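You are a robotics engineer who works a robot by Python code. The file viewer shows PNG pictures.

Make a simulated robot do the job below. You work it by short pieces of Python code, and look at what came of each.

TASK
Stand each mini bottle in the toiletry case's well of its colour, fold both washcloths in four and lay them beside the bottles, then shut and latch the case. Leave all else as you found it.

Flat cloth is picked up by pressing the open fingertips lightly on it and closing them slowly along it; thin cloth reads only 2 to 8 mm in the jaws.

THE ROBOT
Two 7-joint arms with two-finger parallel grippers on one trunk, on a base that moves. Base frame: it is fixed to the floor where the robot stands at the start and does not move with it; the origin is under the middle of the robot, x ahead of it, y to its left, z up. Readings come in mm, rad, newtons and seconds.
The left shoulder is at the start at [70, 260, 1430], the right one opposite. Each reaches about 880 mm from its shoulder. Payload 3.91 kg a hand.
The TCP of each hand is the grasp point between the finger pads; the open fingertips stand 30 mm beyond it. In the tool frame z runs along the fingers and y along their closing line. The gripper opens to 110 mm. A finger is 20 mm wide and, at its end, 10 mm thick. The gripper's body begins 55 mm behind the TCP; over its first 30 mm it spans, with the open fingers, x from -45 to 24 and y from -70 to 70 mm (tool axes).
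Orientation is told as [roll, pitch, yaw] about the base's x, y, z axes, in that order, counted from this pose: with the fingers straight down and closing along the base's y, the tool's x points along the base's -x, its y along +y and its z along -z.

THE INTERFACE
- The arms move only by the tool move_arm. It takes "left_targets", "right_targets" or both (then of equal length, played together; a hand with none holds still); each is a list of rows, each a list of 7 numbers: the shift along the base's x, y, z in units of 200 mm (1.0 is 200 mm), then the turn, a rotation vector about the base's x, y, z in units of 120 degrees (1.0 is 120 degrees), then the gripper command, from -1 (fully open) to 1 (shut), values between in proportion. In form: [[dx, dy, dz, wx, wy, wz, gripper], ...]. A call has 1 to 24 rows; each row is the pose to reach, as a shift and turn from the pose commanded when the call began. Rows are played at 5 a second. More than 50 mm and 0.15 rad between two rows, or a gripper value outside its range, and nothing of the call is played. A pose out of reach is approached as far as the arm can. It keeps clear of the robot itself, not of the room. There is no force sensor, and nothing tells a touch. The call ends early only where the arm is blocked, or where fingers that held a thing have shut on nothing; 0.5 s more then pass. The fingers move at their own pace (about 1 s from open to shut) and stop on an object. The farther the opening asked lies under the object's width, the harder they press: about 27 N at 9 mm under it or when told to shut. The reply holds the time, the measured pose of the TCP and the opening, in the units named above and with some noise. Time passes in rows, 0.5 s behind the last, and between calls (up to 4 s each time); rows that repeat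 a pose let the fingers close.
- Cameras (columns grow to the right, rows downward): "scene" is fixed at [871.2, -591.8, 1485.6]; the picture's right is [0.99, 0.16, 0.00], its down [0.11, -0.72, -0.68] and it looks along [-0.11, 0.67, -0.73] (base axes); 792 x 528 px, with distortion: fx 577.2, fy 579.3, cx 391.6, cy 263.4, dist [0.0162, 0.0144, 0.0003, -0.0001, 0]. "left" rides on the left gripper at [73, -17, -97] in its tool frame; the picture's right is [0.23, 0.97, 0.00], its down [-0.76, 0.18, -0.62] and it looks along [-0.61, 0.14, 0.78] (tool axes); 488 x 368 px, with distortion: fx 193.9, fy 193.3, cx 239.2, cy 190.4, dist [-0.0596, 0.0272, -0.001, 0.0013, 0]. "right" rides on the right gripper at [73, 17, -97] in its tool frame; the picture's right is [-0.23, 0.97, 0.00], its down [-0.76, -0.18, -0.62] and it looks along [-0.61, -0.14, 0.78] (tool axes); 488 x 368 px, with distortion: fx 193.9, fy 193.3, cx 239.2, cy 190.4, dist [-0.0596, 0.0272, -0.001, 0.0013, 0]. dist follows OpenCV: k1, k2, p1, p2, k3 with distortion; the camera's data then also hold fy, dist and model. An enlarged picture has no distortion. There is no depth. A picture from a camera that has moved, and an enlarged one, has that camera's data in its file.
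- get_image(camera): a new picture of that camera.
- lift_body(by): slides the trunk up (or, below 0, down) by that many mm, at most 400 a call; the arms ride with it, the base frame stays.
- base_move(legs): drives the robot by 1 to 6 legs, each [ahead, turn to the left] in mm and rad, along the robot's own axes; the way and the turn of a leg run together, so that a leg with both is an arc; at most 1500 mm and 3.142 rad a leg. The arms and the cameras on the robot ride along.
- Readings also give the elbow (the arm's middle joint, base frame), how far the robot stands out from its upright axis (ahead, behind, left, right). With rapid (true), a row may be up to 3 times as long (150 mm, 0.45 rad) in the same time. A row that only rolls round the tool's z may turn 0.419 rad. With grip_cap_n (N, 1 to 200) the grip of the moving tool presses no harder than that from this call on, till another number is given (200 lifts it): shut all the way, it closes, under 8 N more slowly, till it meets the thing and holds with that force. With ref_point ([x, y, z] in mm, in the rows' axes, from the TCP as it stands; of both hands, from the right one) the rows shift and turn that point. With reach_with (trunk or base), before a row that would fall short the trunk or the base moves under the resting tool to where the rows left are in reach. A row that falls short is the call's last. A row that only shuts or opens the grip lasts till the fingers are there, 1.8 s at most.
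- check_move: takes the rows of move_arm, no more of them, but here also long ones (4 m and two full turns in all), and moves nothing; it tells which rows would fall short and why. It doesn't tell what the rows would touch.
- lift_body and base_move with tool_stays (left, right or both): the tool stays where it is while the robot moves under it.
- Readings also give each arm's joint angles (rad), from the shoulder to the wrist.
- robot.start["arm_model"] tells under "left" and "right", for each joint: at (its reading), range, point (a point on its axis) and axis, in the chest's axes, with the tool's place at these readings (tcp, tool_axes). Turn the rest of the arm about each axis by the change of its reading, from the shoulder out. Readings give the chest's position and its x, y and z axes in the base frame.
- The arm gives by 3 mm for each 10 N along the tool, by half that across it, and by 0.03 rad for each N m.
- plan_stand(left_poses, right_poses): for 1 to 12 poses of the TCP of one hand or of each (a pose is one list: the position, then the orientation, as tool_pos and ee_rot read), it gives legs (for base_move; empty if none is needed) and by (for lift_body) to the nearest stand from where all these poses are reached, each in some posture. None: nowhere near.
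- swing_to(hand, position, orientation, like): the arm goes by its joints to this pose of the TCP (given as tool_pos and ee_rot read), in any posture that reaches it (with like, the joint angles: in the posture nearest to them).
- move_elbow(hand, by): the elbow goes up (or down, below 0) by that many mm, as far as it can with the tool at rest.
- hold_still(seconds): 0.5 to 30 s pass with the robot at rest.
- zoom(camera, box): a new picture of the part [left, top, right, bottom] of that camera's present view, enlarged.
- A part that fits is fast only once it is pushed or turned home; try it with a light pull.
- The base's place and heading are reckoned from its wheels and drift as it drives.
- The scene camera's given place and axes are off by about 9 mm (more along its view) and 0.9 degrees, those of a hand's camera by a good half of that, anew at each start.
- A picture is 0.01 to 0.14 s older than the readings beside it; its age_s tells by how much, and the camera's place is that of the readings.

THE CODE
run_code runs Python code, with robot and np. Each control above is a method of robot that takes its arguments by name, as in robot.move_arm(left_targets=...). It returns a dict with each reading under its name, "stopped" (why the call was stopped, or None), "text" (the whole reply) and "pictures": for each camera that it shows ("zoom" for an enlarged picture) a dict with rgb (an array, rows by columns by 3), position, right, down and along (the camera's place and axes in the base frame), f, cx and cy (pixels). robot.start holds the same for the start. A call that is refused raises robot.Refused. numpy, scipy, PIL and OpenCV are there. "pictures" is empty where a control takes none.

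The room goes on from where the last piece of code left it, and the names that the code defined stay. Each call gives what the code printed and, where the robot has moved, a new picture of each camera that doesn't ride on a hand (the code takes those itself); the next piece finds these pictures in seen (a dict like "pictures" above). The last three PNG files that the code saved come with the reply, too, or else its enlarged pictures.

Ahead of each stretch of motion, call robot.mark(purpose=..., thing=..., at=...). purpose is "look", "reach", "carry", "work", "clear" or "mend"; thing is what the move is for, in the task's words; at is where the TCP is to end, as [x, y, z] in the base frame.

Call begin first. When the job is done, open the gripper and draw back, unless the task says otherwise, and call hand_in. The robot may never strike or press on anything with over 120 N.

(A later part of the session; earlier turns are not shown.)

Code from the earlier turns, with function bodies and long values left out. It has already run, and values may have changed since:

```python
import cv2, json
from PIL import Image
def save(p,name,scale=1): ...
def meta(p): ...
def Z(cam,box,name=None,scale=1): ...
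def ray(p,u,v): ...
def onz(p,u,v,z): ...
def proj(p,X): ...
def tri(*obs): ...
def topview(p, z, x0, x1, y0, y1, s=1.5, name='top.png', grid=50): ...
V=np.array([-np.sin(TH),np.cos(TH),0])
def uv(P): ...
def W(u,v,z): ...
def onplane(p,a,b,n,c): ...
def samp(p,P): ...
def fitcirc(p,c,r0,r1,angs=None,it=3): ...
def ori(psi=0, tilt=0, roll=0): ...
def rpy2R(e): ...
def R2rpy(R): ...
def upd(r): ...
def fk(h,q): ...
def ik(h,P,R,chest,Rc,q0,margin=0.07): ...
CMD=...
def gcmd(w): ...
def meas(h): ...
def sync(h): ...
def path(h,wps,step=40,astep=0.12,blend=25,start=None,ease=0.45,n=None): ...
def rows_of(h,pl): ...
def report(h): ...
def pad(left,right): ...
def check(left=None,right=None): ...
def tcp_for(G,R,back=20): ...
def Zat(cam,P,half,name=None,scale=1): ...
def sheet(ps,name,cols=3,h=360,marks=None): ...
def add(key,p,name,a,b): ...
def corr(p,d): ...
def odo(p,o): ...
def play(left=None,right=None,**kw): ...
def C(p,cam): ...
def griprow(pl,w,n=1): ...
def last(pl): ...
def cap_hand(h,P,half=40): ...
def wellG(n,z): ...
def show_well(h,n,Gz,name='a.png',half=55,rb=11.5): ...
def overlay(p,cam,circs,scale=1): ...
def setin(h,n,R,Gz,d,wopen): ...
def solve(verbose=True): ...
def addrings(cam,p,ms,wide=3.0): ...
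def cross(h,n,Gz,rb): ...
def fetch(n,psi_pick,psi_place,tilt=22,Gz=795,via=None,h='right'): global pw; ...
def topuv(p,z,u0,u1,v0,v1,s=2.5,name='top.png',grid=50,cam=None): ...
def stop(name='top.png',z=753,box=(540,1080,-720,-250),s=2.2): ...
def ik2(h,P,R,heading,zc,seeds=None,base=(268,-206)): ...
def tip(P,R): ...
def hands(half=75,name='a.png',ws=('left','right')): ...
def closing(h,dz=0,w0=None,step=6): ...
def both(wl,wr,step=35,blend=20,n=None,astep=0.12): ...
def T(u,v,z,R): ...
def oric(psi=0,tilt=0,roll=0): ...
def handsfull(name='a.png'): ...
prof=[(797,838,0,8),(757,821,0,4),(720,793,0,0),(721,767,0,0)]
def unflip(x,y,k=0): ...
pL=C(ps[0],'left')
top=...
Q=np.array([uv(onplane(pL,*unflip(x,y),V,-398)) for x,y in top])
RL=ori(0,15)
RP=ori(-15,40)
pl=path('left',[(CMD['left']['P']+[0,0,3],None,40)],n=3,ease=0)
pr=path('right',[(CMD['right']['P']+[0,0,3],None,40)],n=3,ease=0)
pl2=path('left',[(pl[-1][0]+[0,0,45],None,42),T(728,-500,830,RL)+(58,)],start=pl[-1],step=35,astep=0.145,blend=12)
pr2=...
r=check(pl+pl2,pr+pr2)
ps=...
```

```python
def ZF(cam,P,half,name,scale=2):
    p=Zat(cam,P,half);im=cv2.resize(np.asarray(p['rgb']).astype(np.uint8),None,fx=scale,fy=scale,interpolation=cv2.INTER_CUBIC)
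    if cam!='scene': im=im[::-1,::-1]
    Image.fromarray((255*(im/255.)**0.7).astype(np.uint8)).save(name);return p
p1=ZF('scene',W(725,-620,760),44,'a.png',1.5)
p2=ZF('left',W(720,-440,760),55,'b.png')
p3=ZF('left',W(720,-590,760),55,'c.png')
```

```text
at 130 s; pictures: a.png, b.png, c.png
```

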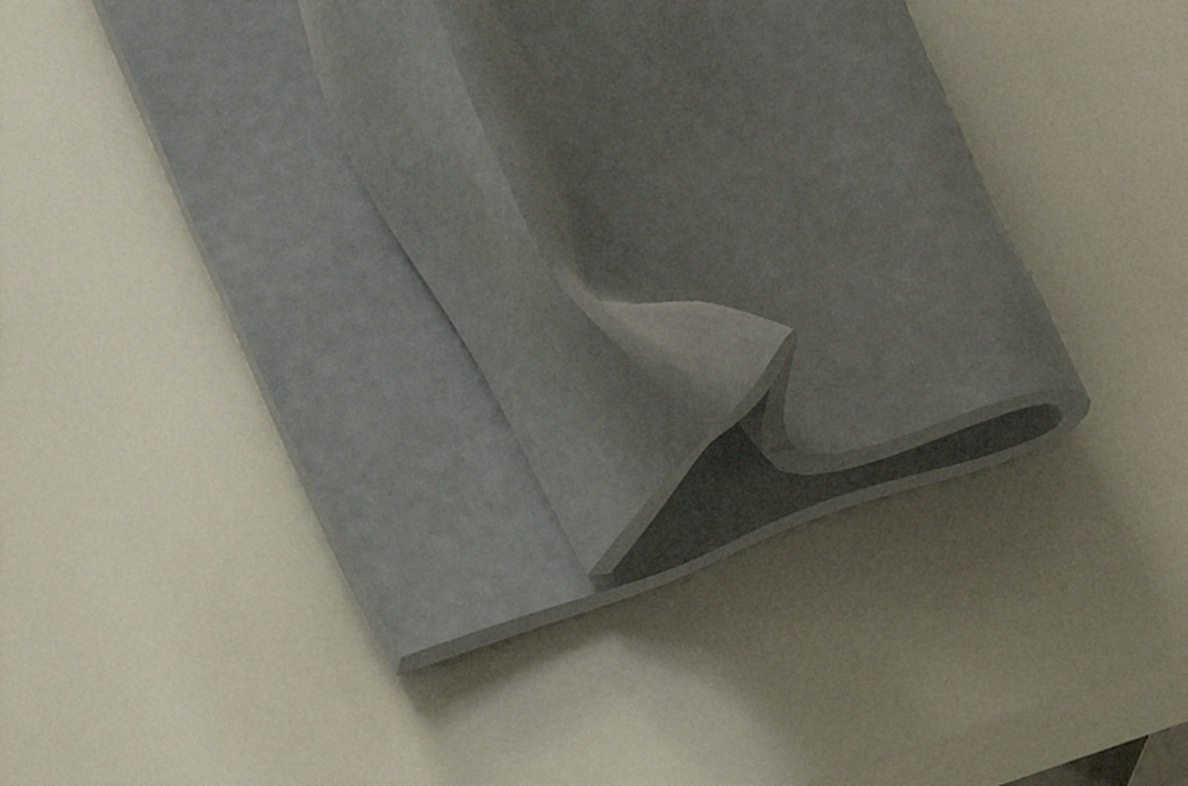

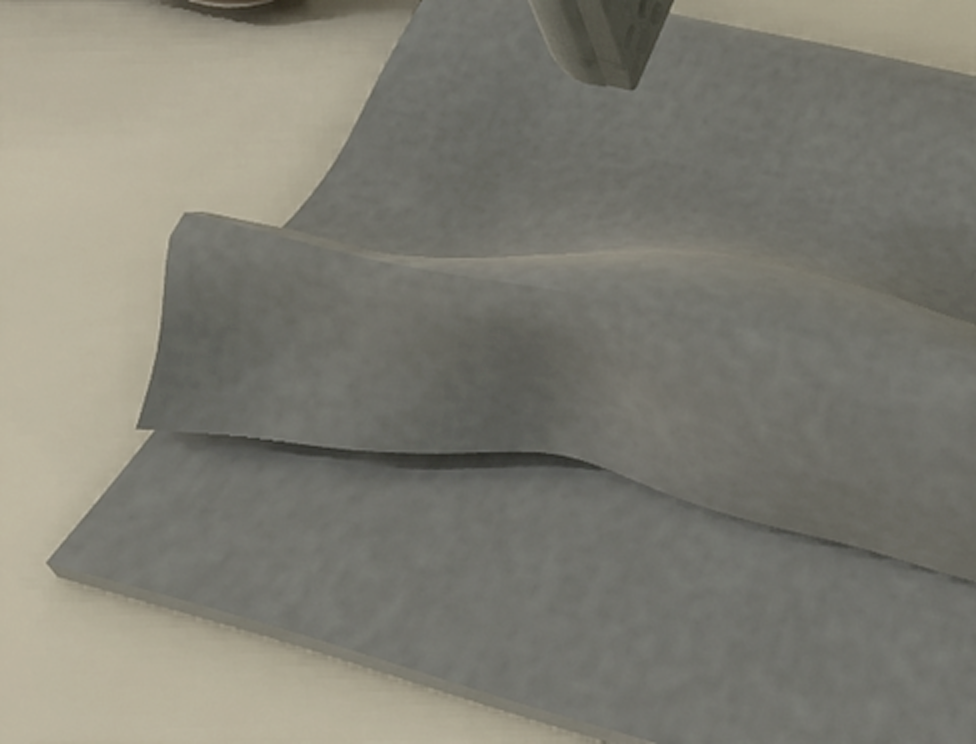

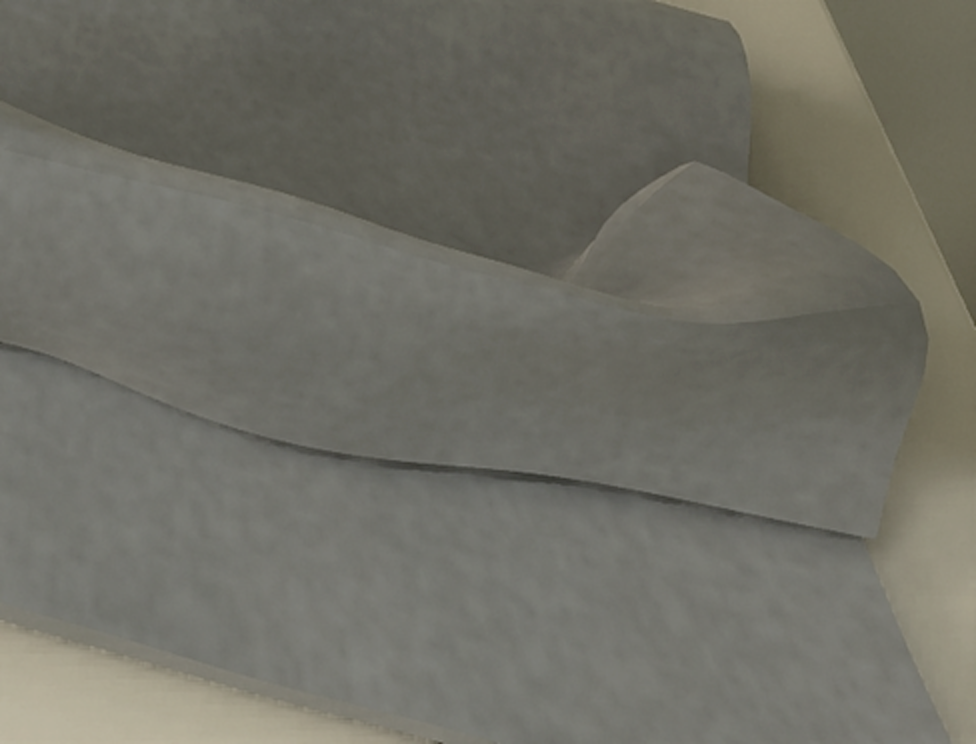

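```python
Rs=oric(-90,20,0)
pl,pr=both([T(732,-432,805,Rs)+(38,),T(732,-432,758,Rs)+(38,)],[T(700,-615,840,oric(-70,24,0))+(38,),T(739,-608,805,Rs)+(38,),T(739,-608,758,Rs)+(38,)],step=35,blend=10,astep=0.145)
r=check(pl,pr)
if 'every row' in r['text']:
    robot.mark(purpose='mend',thing='grey washcloth',at=pr[-1][0].tolist())
    play(pl,pr)
    ps=hands(70)
```

```text
check: every row is in reach
left uvz [ 729.7 -422.7  789. ] err [-2.3 -1.   2.8] rot 0.002 w 38.1 q [1.061, 0.206, -1.817, 1.281, -0.716, -0.342, 1.408] elb [ 762.7 -123.4 1146. ]
right uvz [ 739.1 -597.6  789.6] err [0.1 0.1 3.4] rot 0.005 w 37.4 q [0.618, -0.098, -0.698, 0.838, 0.229, -1.431, 1.475] elb [ 440.1 -531.6 1045. ]
t 133.0 chest [ 267.  -205.4 1336.4]
at 133 s; pictures: scene, a.png
```

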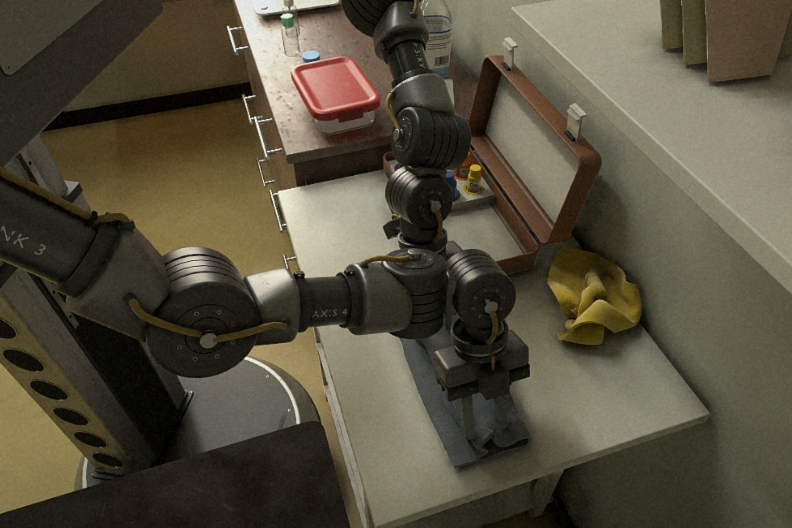

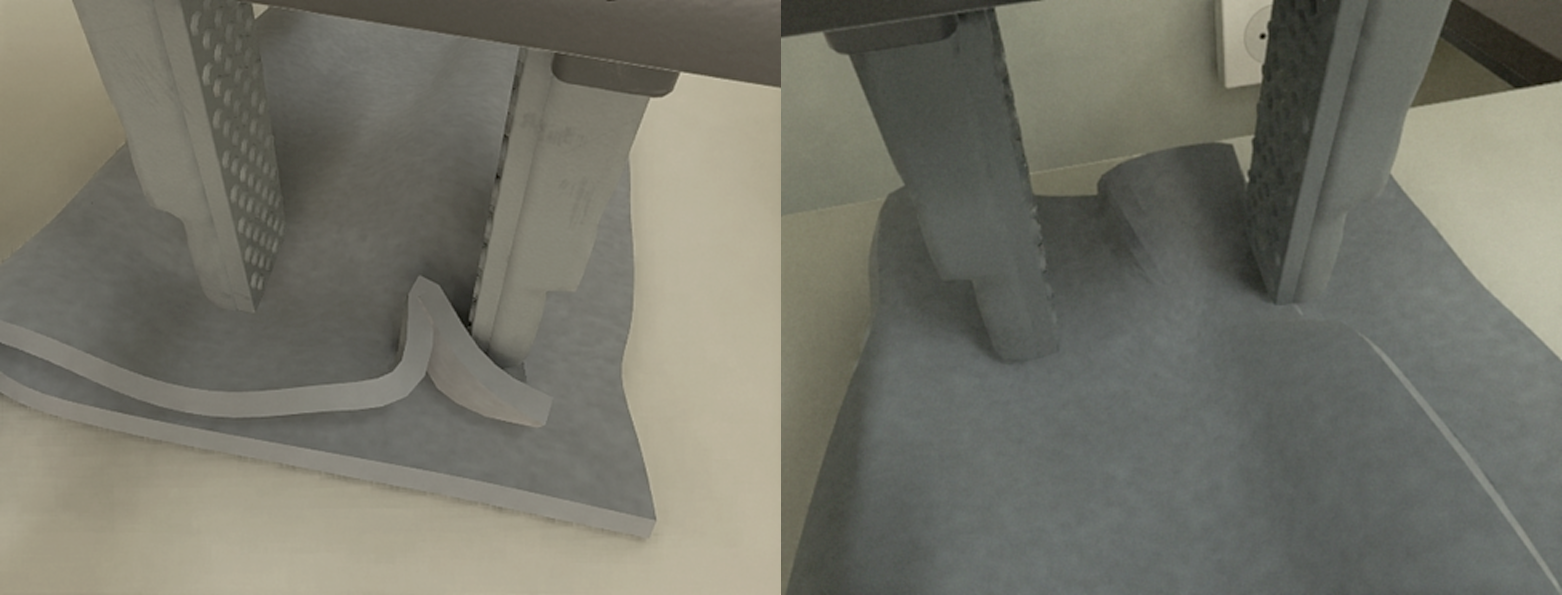

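```python
pl=path('left',[T(732-12,-432,758.8,Rs)+(62,)],n=6,ease=0);pr=path('right',[T(739-14,-608,759.2,Rs)+(66,)],n=6,ease=0)
play(pl,pr)
ps=hands(70);p1=ZF('scene',W(725,-590,760),60,'b.png',1.5)
```

```text
left uvz [ 719.6 -422.9  789. ] err [-0.4 -1.2  2. ] rot 0.006 w 61.0 q [1.052, 0.208, -1.815, 1.316, -0.714, -0.374, 1.421] elb [ 760.9 -122.5 1143. ]
right uvz [ 726.7 -597.3  790.3] err [1.7 0.4 2.9] rot 0.007 w 65.9 q [0.576, -0.061, -0.717, 0.937, 0.248, -1.473, 1.471] elb [ 424.  -536.9 1033. ]
t 134.6 chest [ 267.5 -205.6 1336.2]
at 135 s; pictures: scene, a.png, b.png
```

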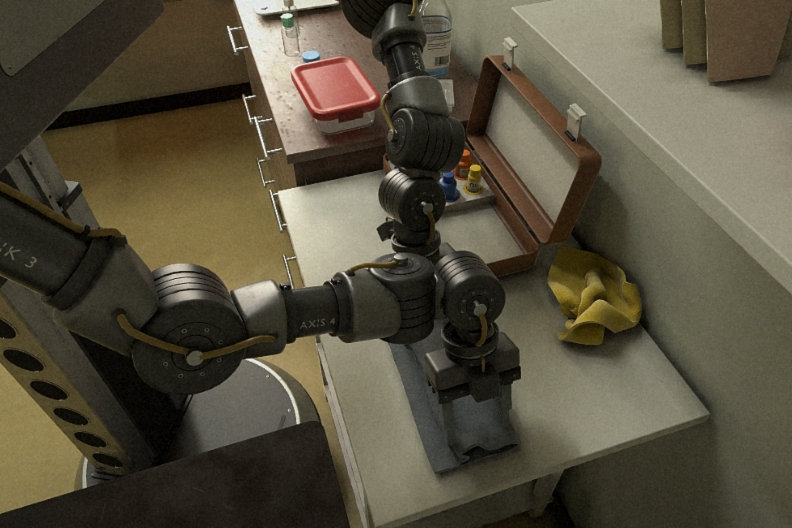

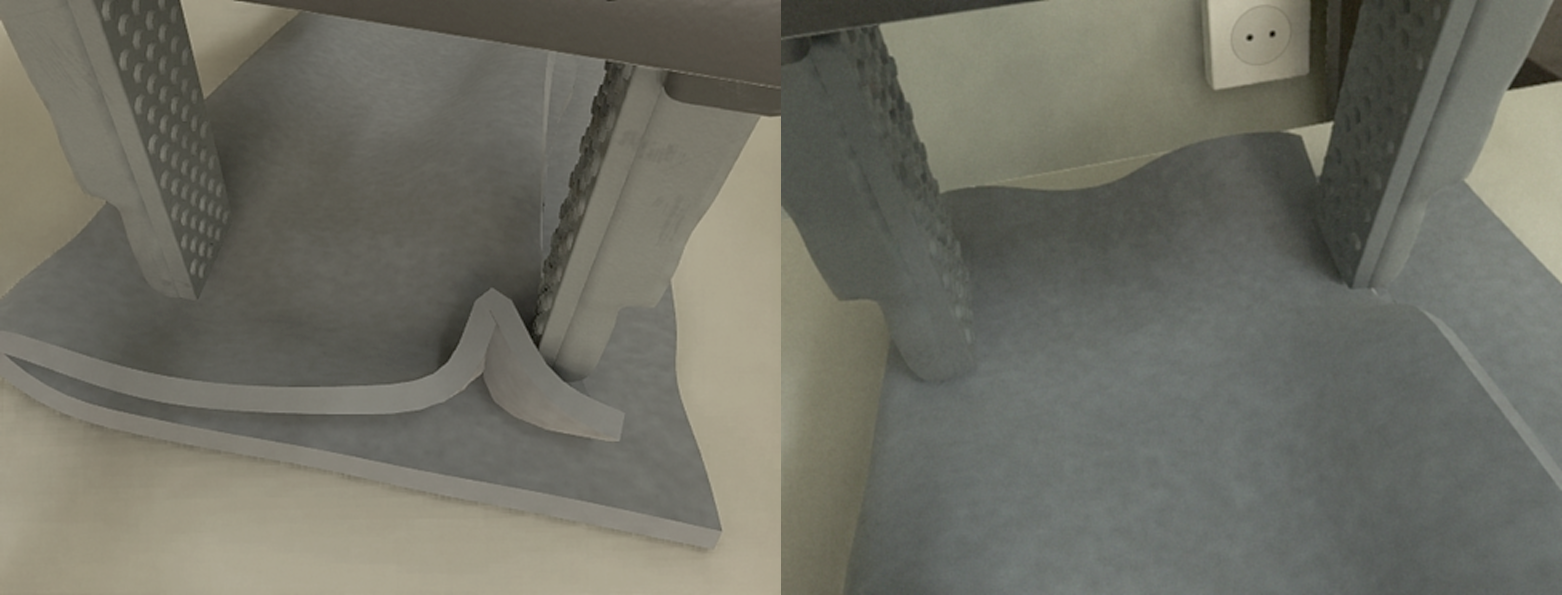

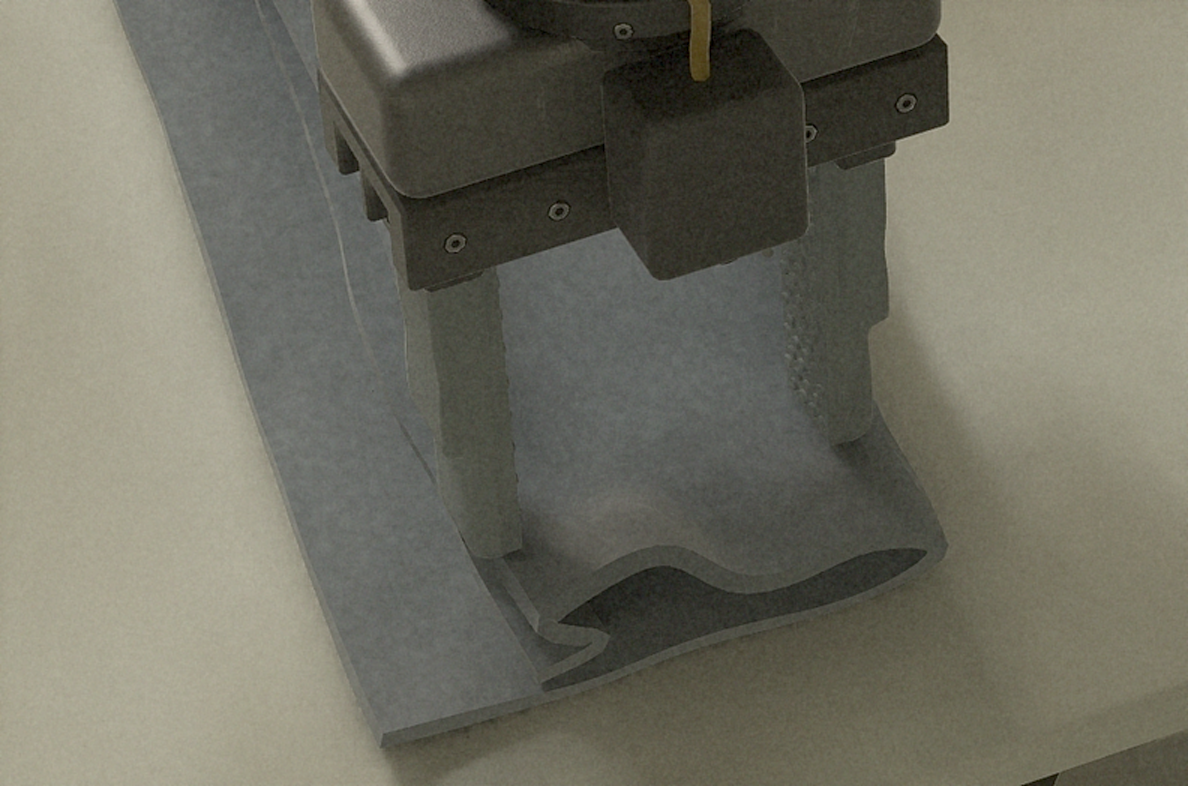

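```python
pl=path('left',[T(735,-432,800,Rs)+(44,)],step=30);pr=path('right',[T(735,-608,800,Rs)+(44,)],step=30)
pl=path('left',[T(720,-432,785,Rs),T(738,-432,800,Rs)+(46,)],step=25,blend=5,n=4);pr=path('right',[T(726,-608,785,Rs),T(738,-608,800,Rs)+(46,)],step=25,blend=5,n=4)
play(pl,pr)
ps=hands(100);pz=stop(z=757,box=(600,850,-700,-330),s=3)
a=topuv(robot.get_image(camera='left')['pictures']['left'],757,620,820,-660,-370,3,None,cam='left');b=topuv(robot.get_image(camera='right')['pictures']['right'],757,620,820,-660,-520,3,None,cam='right')
Image.fromarray(np.hstack([a,b])).save('b.png')
```

```text
left uvz [ 737.  -422.9  827.8] err [-1.  -1.2 -0.4] rot 0.004 w 45.5 q [1.115, 0.244, -1.765, 1.389, -0.806, -0.37, 1.475] elb [ 776.6 -115.9 1166. ]
right uvz [ 738.1 -597.4  827.9] err [ 0.1  0.3 -0.3] rot 0.006 w 46.3 q [0.606, -0.052, -0.723, 1.025, 0.26, -1.58, 1.45] elb [ 430.2 -544.5 1040. ]
t 136.6 chest [ 268.2 -206.2 1336.2]
at 137 s; pictures: scene, a.png, top.png, b.png
```

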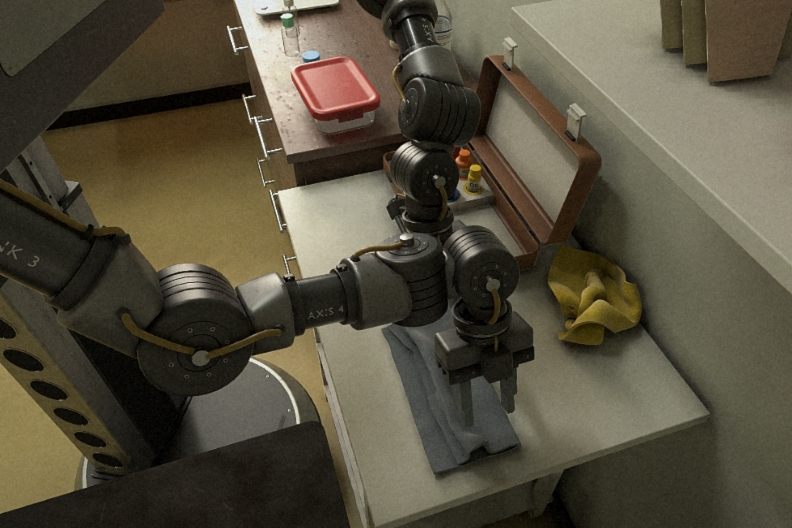

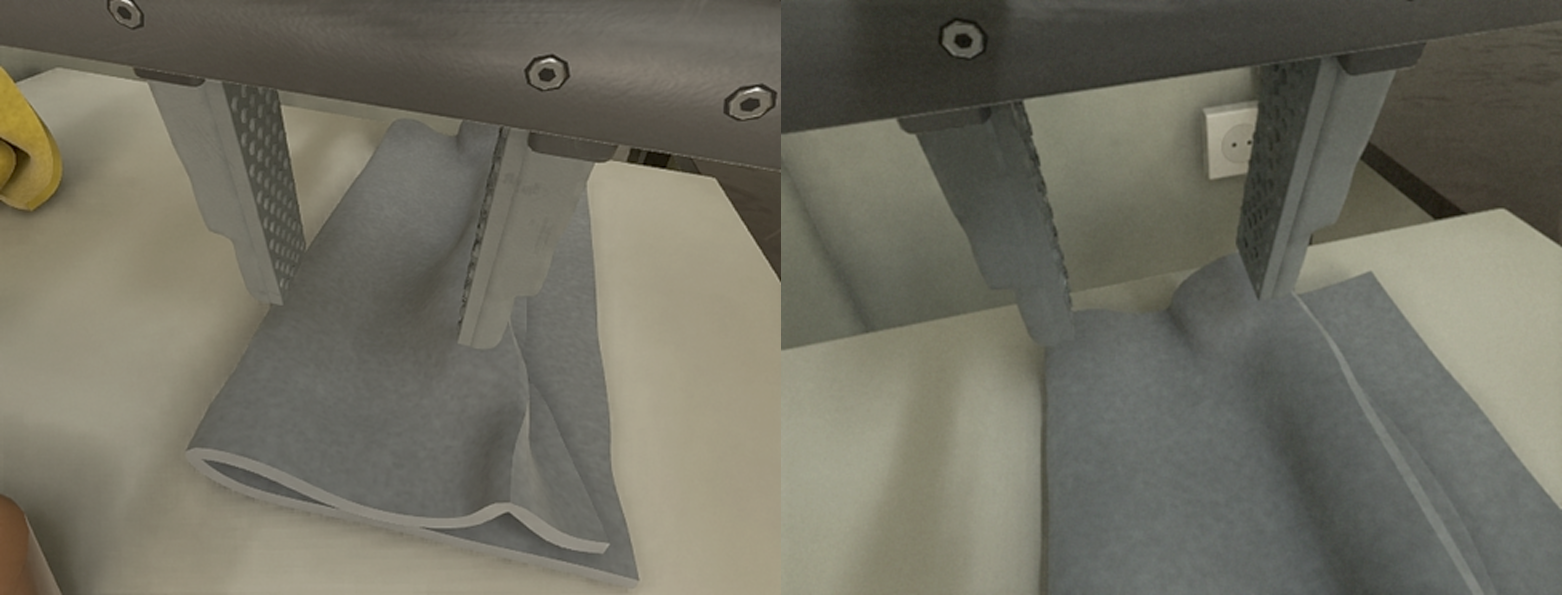

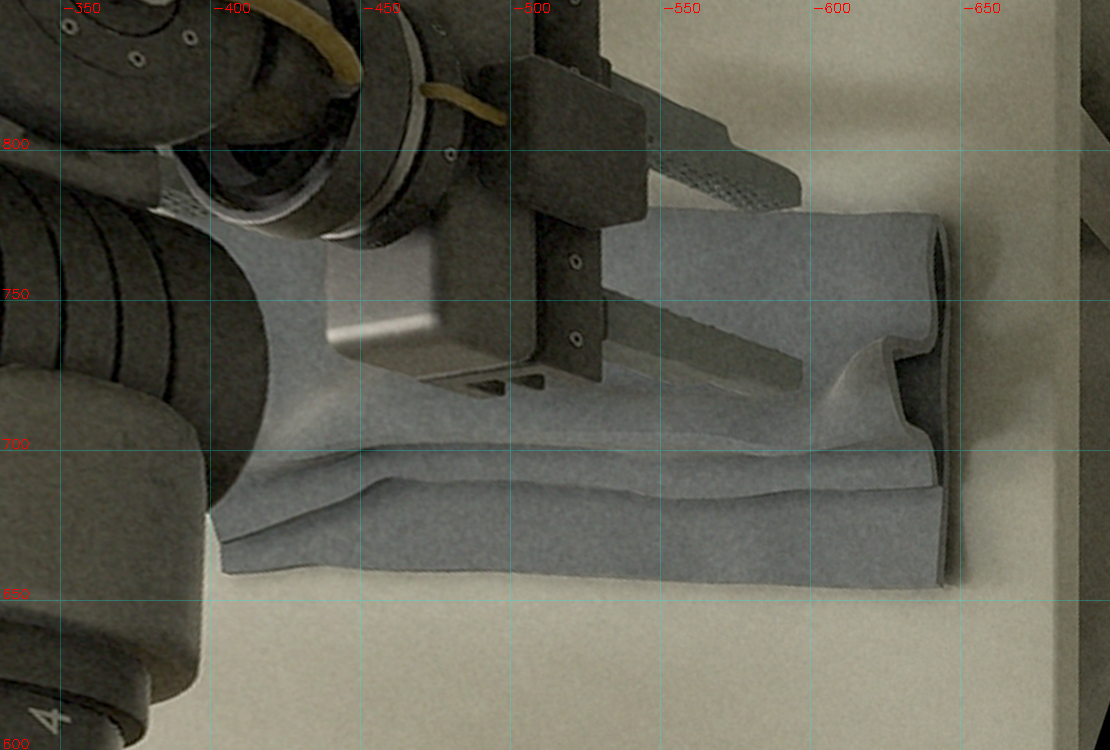

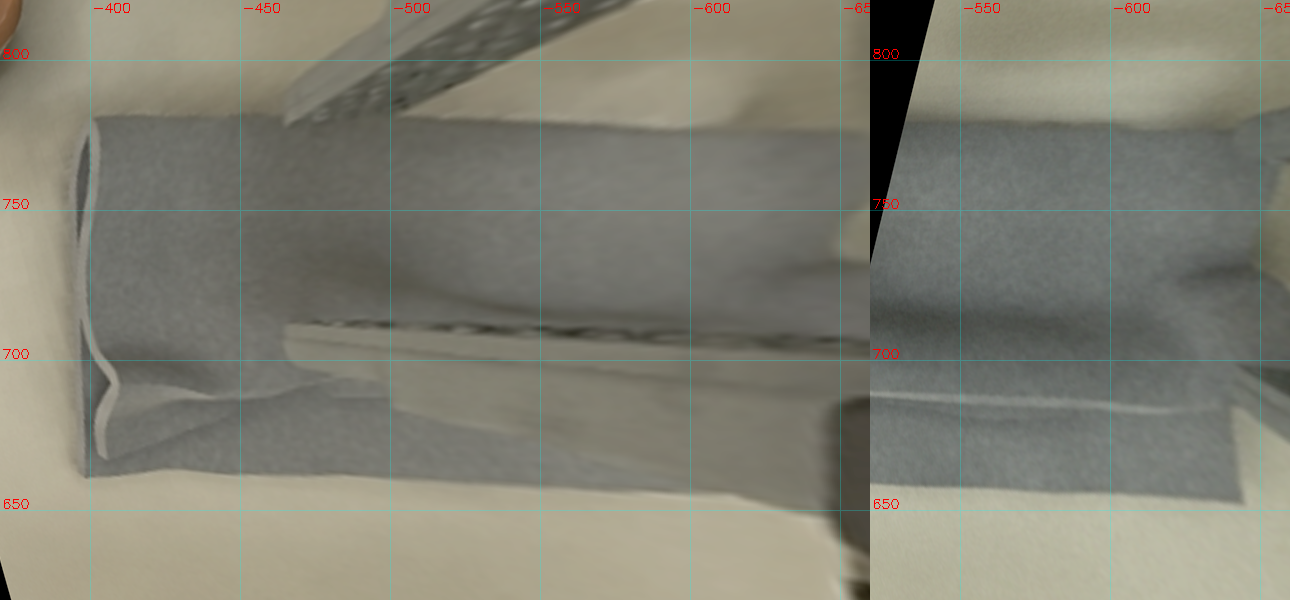

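```python
def closing(h,dz=0,step=7):
    P,R_,w=CMD[h]['P'],CMD[h]['R'],CMD[h]['w']
    ws=list(np.arange(w-step,20,-step))+[0]
    # a hair of rise per row keeps the rows flowing
    return [(P+[0,0,dz*(i+1)/len(ws)],R_,x) for i,x in enumerate(ws)]+[(P+[0,0,dz],R_,0)]
pl=path('left',[T(749,-438,778,Rs)+(43,),T(749,-438,758,Rs)+(43,)],step=20,blend=5,n=4);pr=path('right',[T(745,-600,778,Rs)+(43,),T(745,-600,758,Rs)+(43,)],step=20,blend=5,n=4)
play(pl,pr)
play(closing('left',1.0),closing('right',1.0))
ps=hands(80);p1=ZF('scene',W(725,-590,760),60,'b.png',1.5)
```

```text
left uvz [ 748.2 -429.1  787.3] err [-0.8 -1.4  1.1] rot 0.005 w 42.5 q [1.07, 0.19, -1.813, 1.208, -0.709, -0.293, 1.375] elb [ 761.8 -129.7 1148. ]
right uvz [ 745.1 -589.6  788. ] err [0.1 0.1 1.8] rot 0.004 w 43.4 q [0.628, -0.122, -0.703, 0.801, 0.248, -1.415, 1.473] elb [ 446.4 -523.6 1048. ]
t 137.8 chest [ 267.3 -205.6 1335.4]
left uvz [ 747.9 -429.5  788.6] err [-1.1 -1.8  1.4] rot 0.01 w 9.2 q [1.07, 0.194, -1.812, 1.216, -0.707, -0.297, 1.374] elb [ 762.2 -128.8 1148. ]
right uvz [ 745.7 -589.2  788.8] err [0.7 0.5 1.6] rot 0.004 w 8.8 q [0.63, -0.124, -0.695, 0.803, 0.246, -1.419, 1.47] elb [ 447.3 -524.1 1048. ]
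t 140.0 chest [ 267.4 -205.6 1335.3]
at 140 s; pictures: scene, a.png, b.png
```

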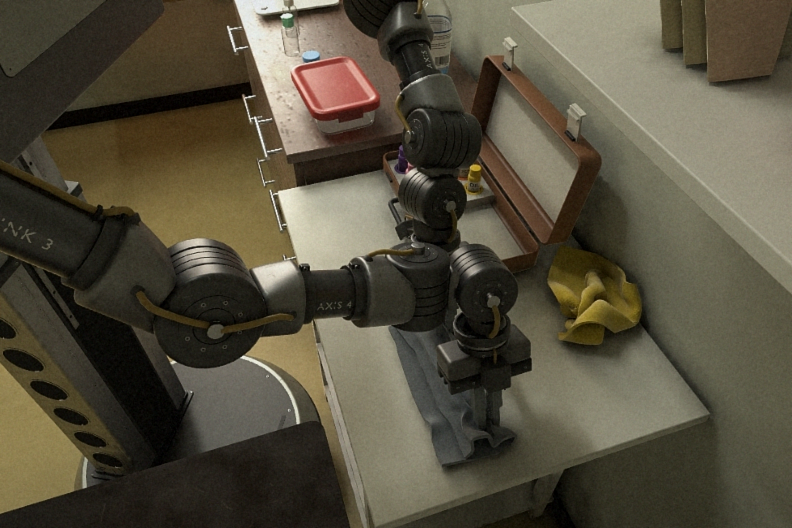

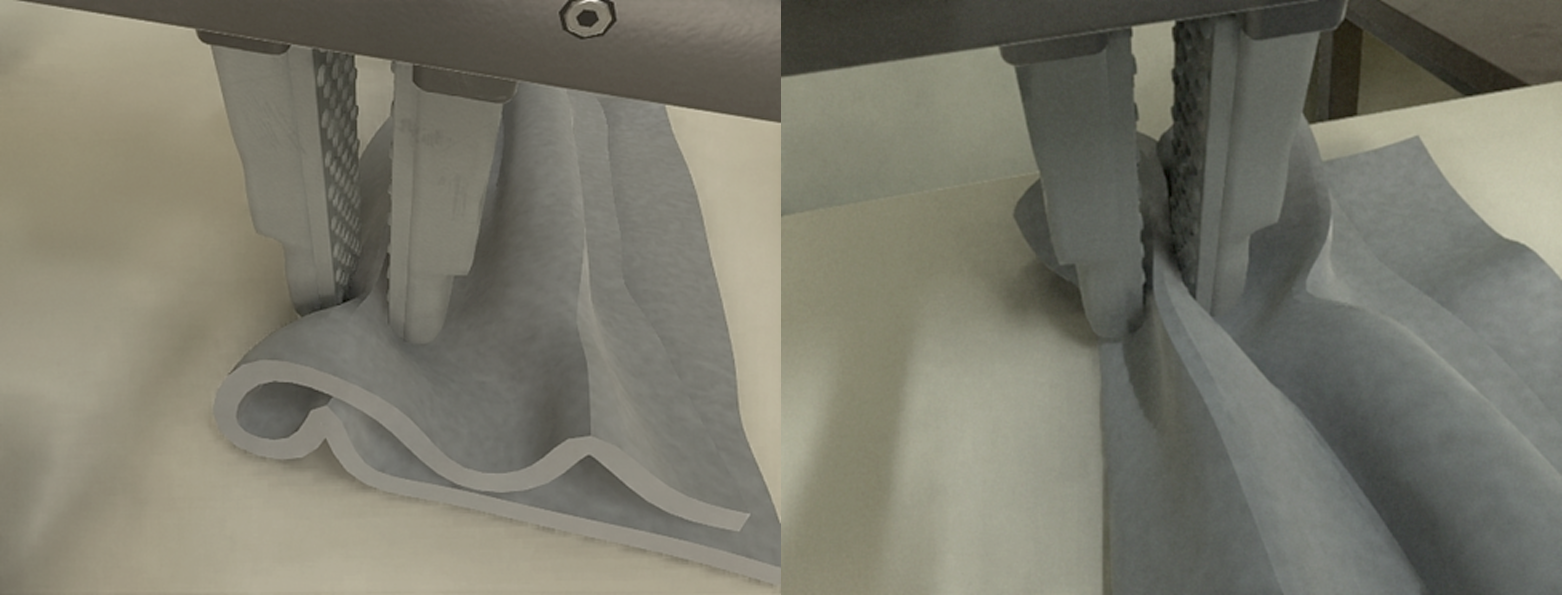

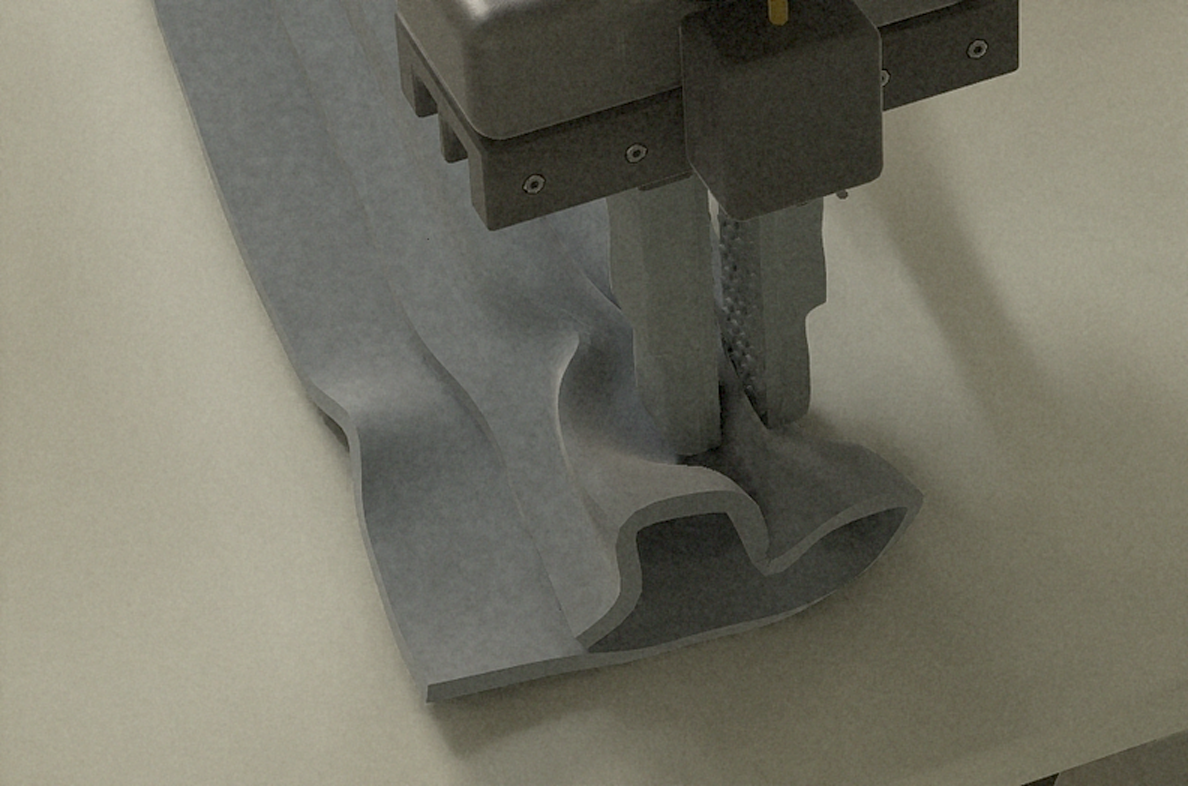

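```python
pl,pr=both([T(735,-437,810,Rs),T(700,-436,872,Rs)],[T(733,-601,810,Rs),T(700,-600,872,oric(-90,20,8))],step=28)
r=check(pl,pr)
if 'every row' in r['text']:
    play(pl,pr)
    ps=handsfull();p1=ZF('scene',W(700,-560,810),80,'b.png',1.5)
```

```text
check: every row is in reach
left uvz [ 698.6 -427.1  899.7] err [-1.4 -1.4 -0.5] rot 0.007 w 8.2 q [1.213, 0.248, -1.712, 1.649, -0.99, -0.452, 1.737] elb [ 790.4 -121.8 1200. ]
right uvz [ 695.9 -589.   899.8] err [-0.2  0.7 -0.1] rot 0.007 w 8.2 q [0.518, 0.119, -0.808, 1.543, 0.356, -1.803, 1.473] elb [ 376.3 -586.7 1018. ]
t 141.7 chest [ 268.1 -206.3 1335.9]
at 142 s; pictures: scene, a.png, b.png
```

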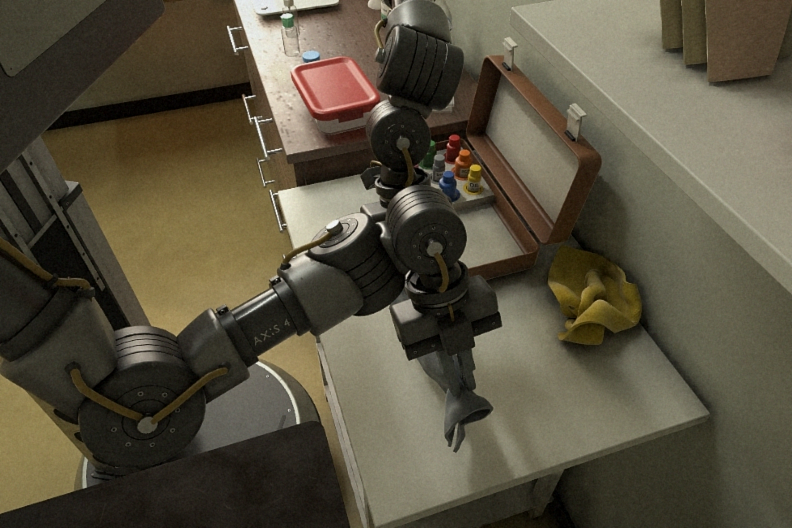

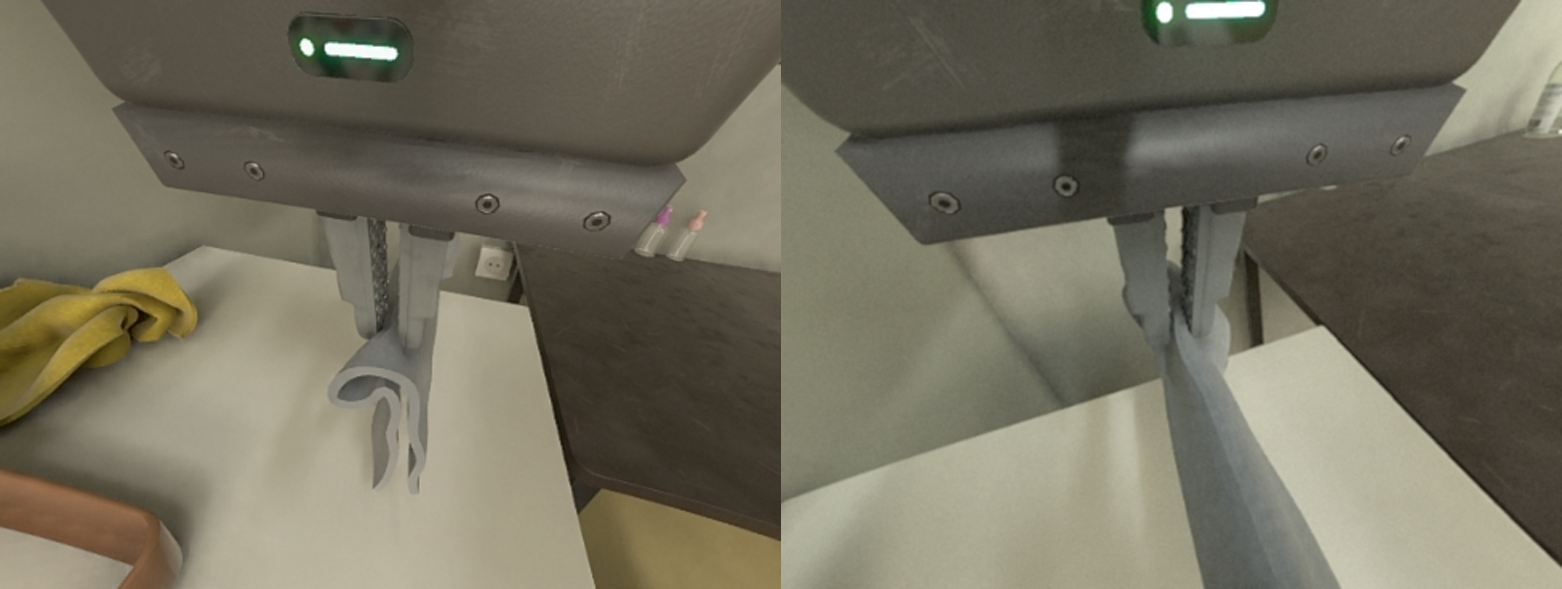

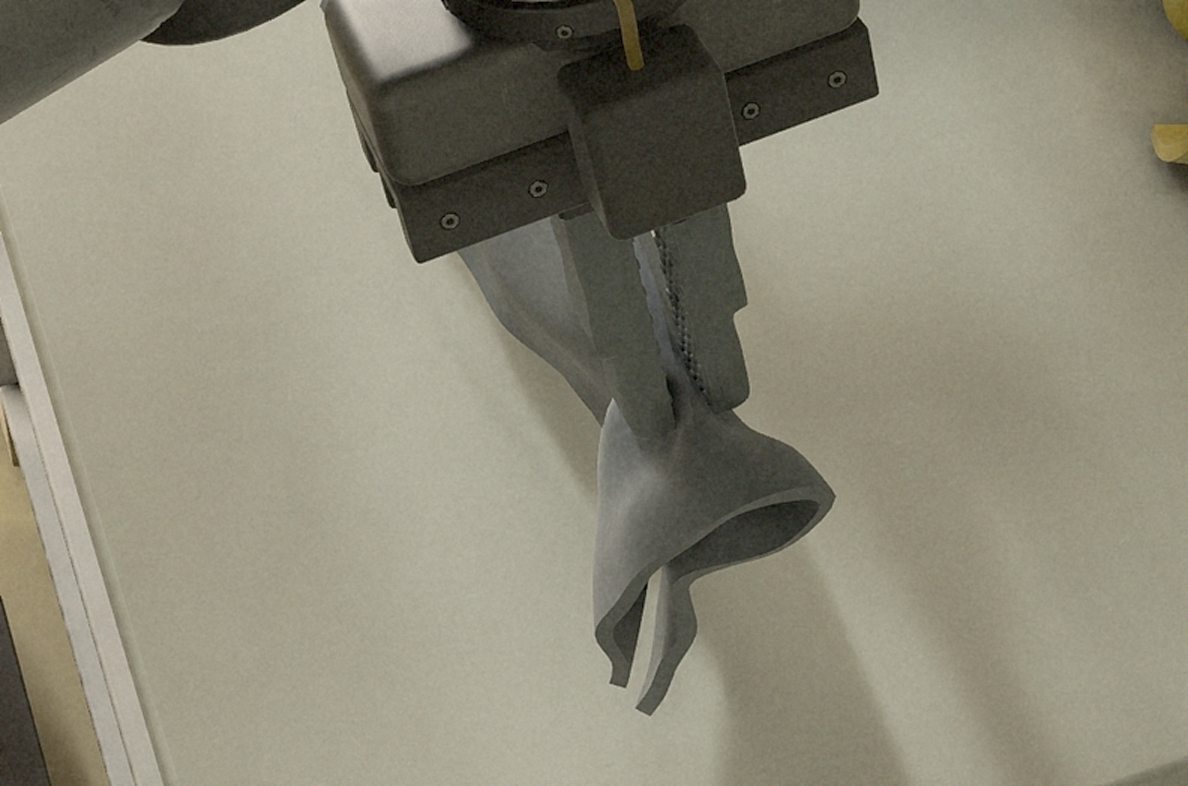

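```python
prof=[(632,858,0,8),(632,831,0,6),(668,816,0,3),(706,785,0,0),(714,758.5,0,0)]
pl,pr=both([T(u,-366,z,oric(-90,20,a)) for u,z,a,b in prof],[T(u-1,-530,z,oric(-90,20,b)) for u,z,a,b in prof],step=24,blend=10)
r=check(pl,pr)
if 'every row' in r['text']:
    robot.mark(purpose='work',thing='grey washcloth',at=pr[-1][0].tolist())
    play(pl,pr)
    ps=hands(100);p1=ZF('scene',W(680,-500,760),80,'b.png',1.5)
```

```text
check: every row is in reach
left uvz [ 711.4 -357.1  789.1] err [-2.6 -1.4  2.4] rot 0.01 w 8.5 q [1.014, 0.382, -1.808, 1.536, -0.684, -0.473, 1.4] elb [ 774.3  -56.4 1139. ]
right uvz [ 712.1 -518.5  789.3] err [-0.9  1.2  2.6] rot 0.007 w 8.1 q [0.52, -0.103, -0.869, 1.033, 0.316, -1.56, 1.567] elb [ 413.8 -510.5 1022. ]
t 145.7 chest [ 266.1 -205.2 1336.2]
at 146 s; pictures: scene, a.png, b.png
```

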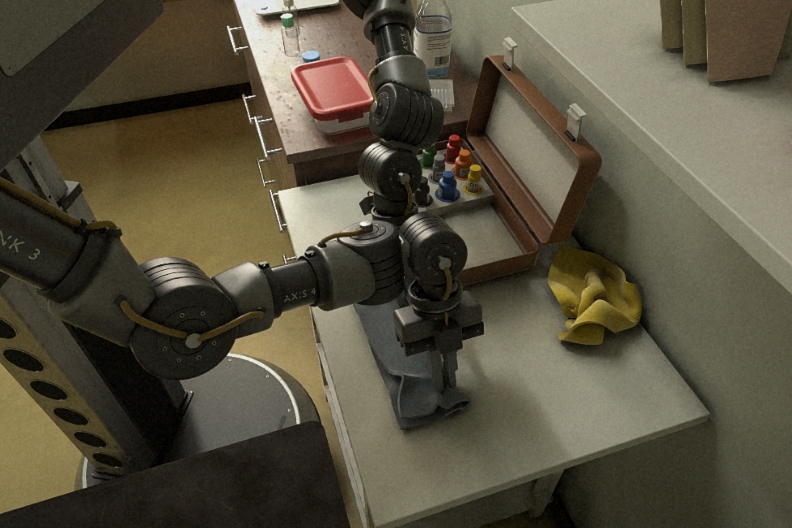

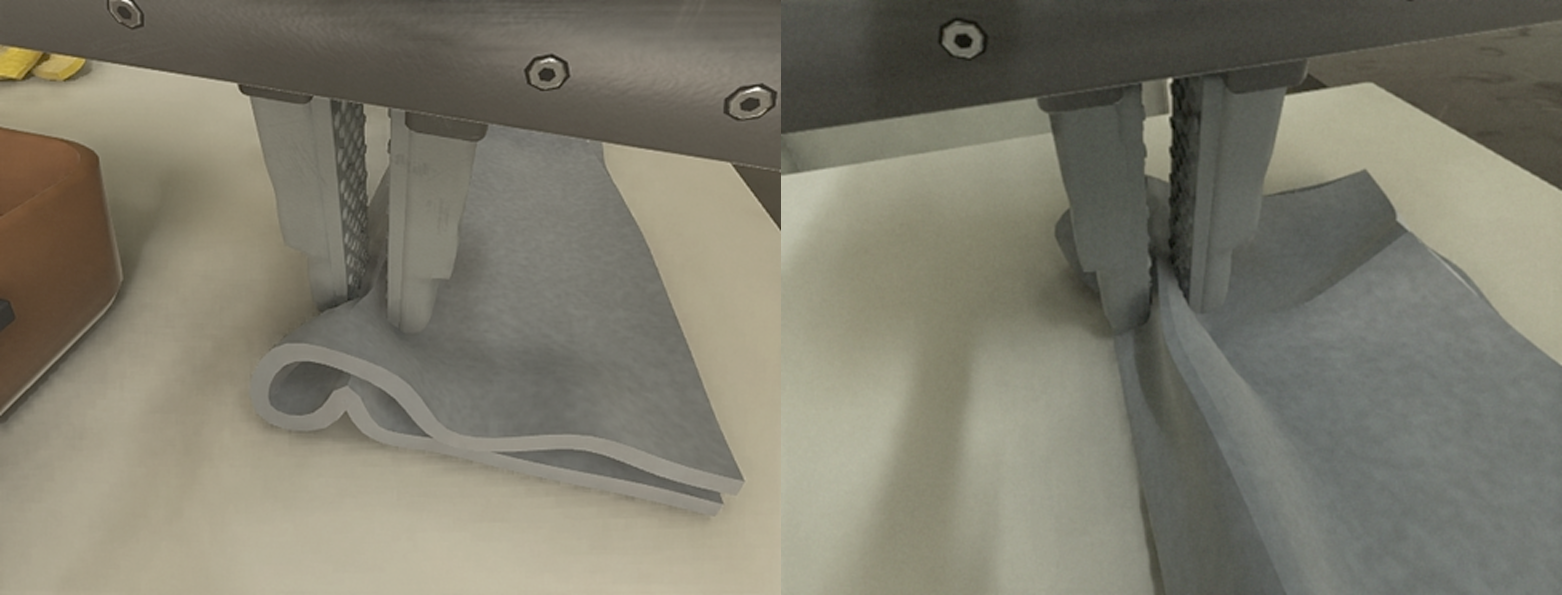

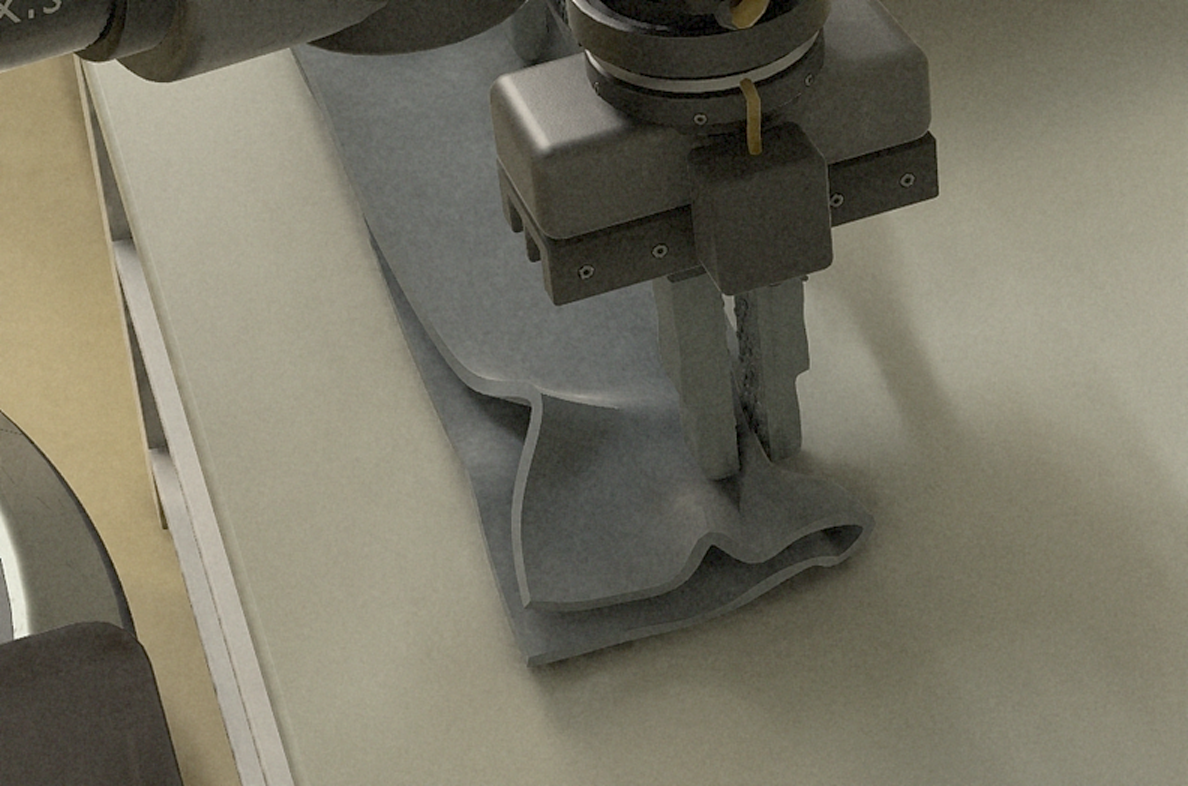

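```python
pl=path('left',[T(712,-366,758.8,Rs)+(50,)],n=5,ease=0);pr=path('right',[T(711,-530,758.8,Rs)+(50,)],n=5,ease=0)
pl+=[pl[-1]]+path('left',[T(712,-366,800,Rs)],start=pl[-1],step=25);pr+=[pr[-1]]+path('right',[T(711,-530,800,Rs)],start=pr[-1],step=25)
robot.mark(purpose='clear',thing='grey washcloth',at=pr[-1][0].tolist())
play(pl,pr)
ps=hands(110);p1=ZF('scene',W(680,-480,760),80,'b.png',1.5)
```

```text
left uvz [ 710.9 -356.4  828. ] err [-1.1 -0.7 -0.2] rot 0.003 w 50.1 q [1.086, 0.405, -1.791, 1.658, -0.789, -0.494, 1.52] elb [ 788.6  -54.7 1162. ]
right uvz [ 710.8 -519.8  828.2] err [-0.2 -0.1  0. ] rot 0.002 w 49.7 q [0.536, -0.061, -0.899, 1.192, 0.337, -1.709, 1.553] elb [ 411.5 -526.1 1022. ]
t 153.3 chest [ 268.3 -206.1 1335.6]
at 153 s; pictures: scene, a.png, b.png
```

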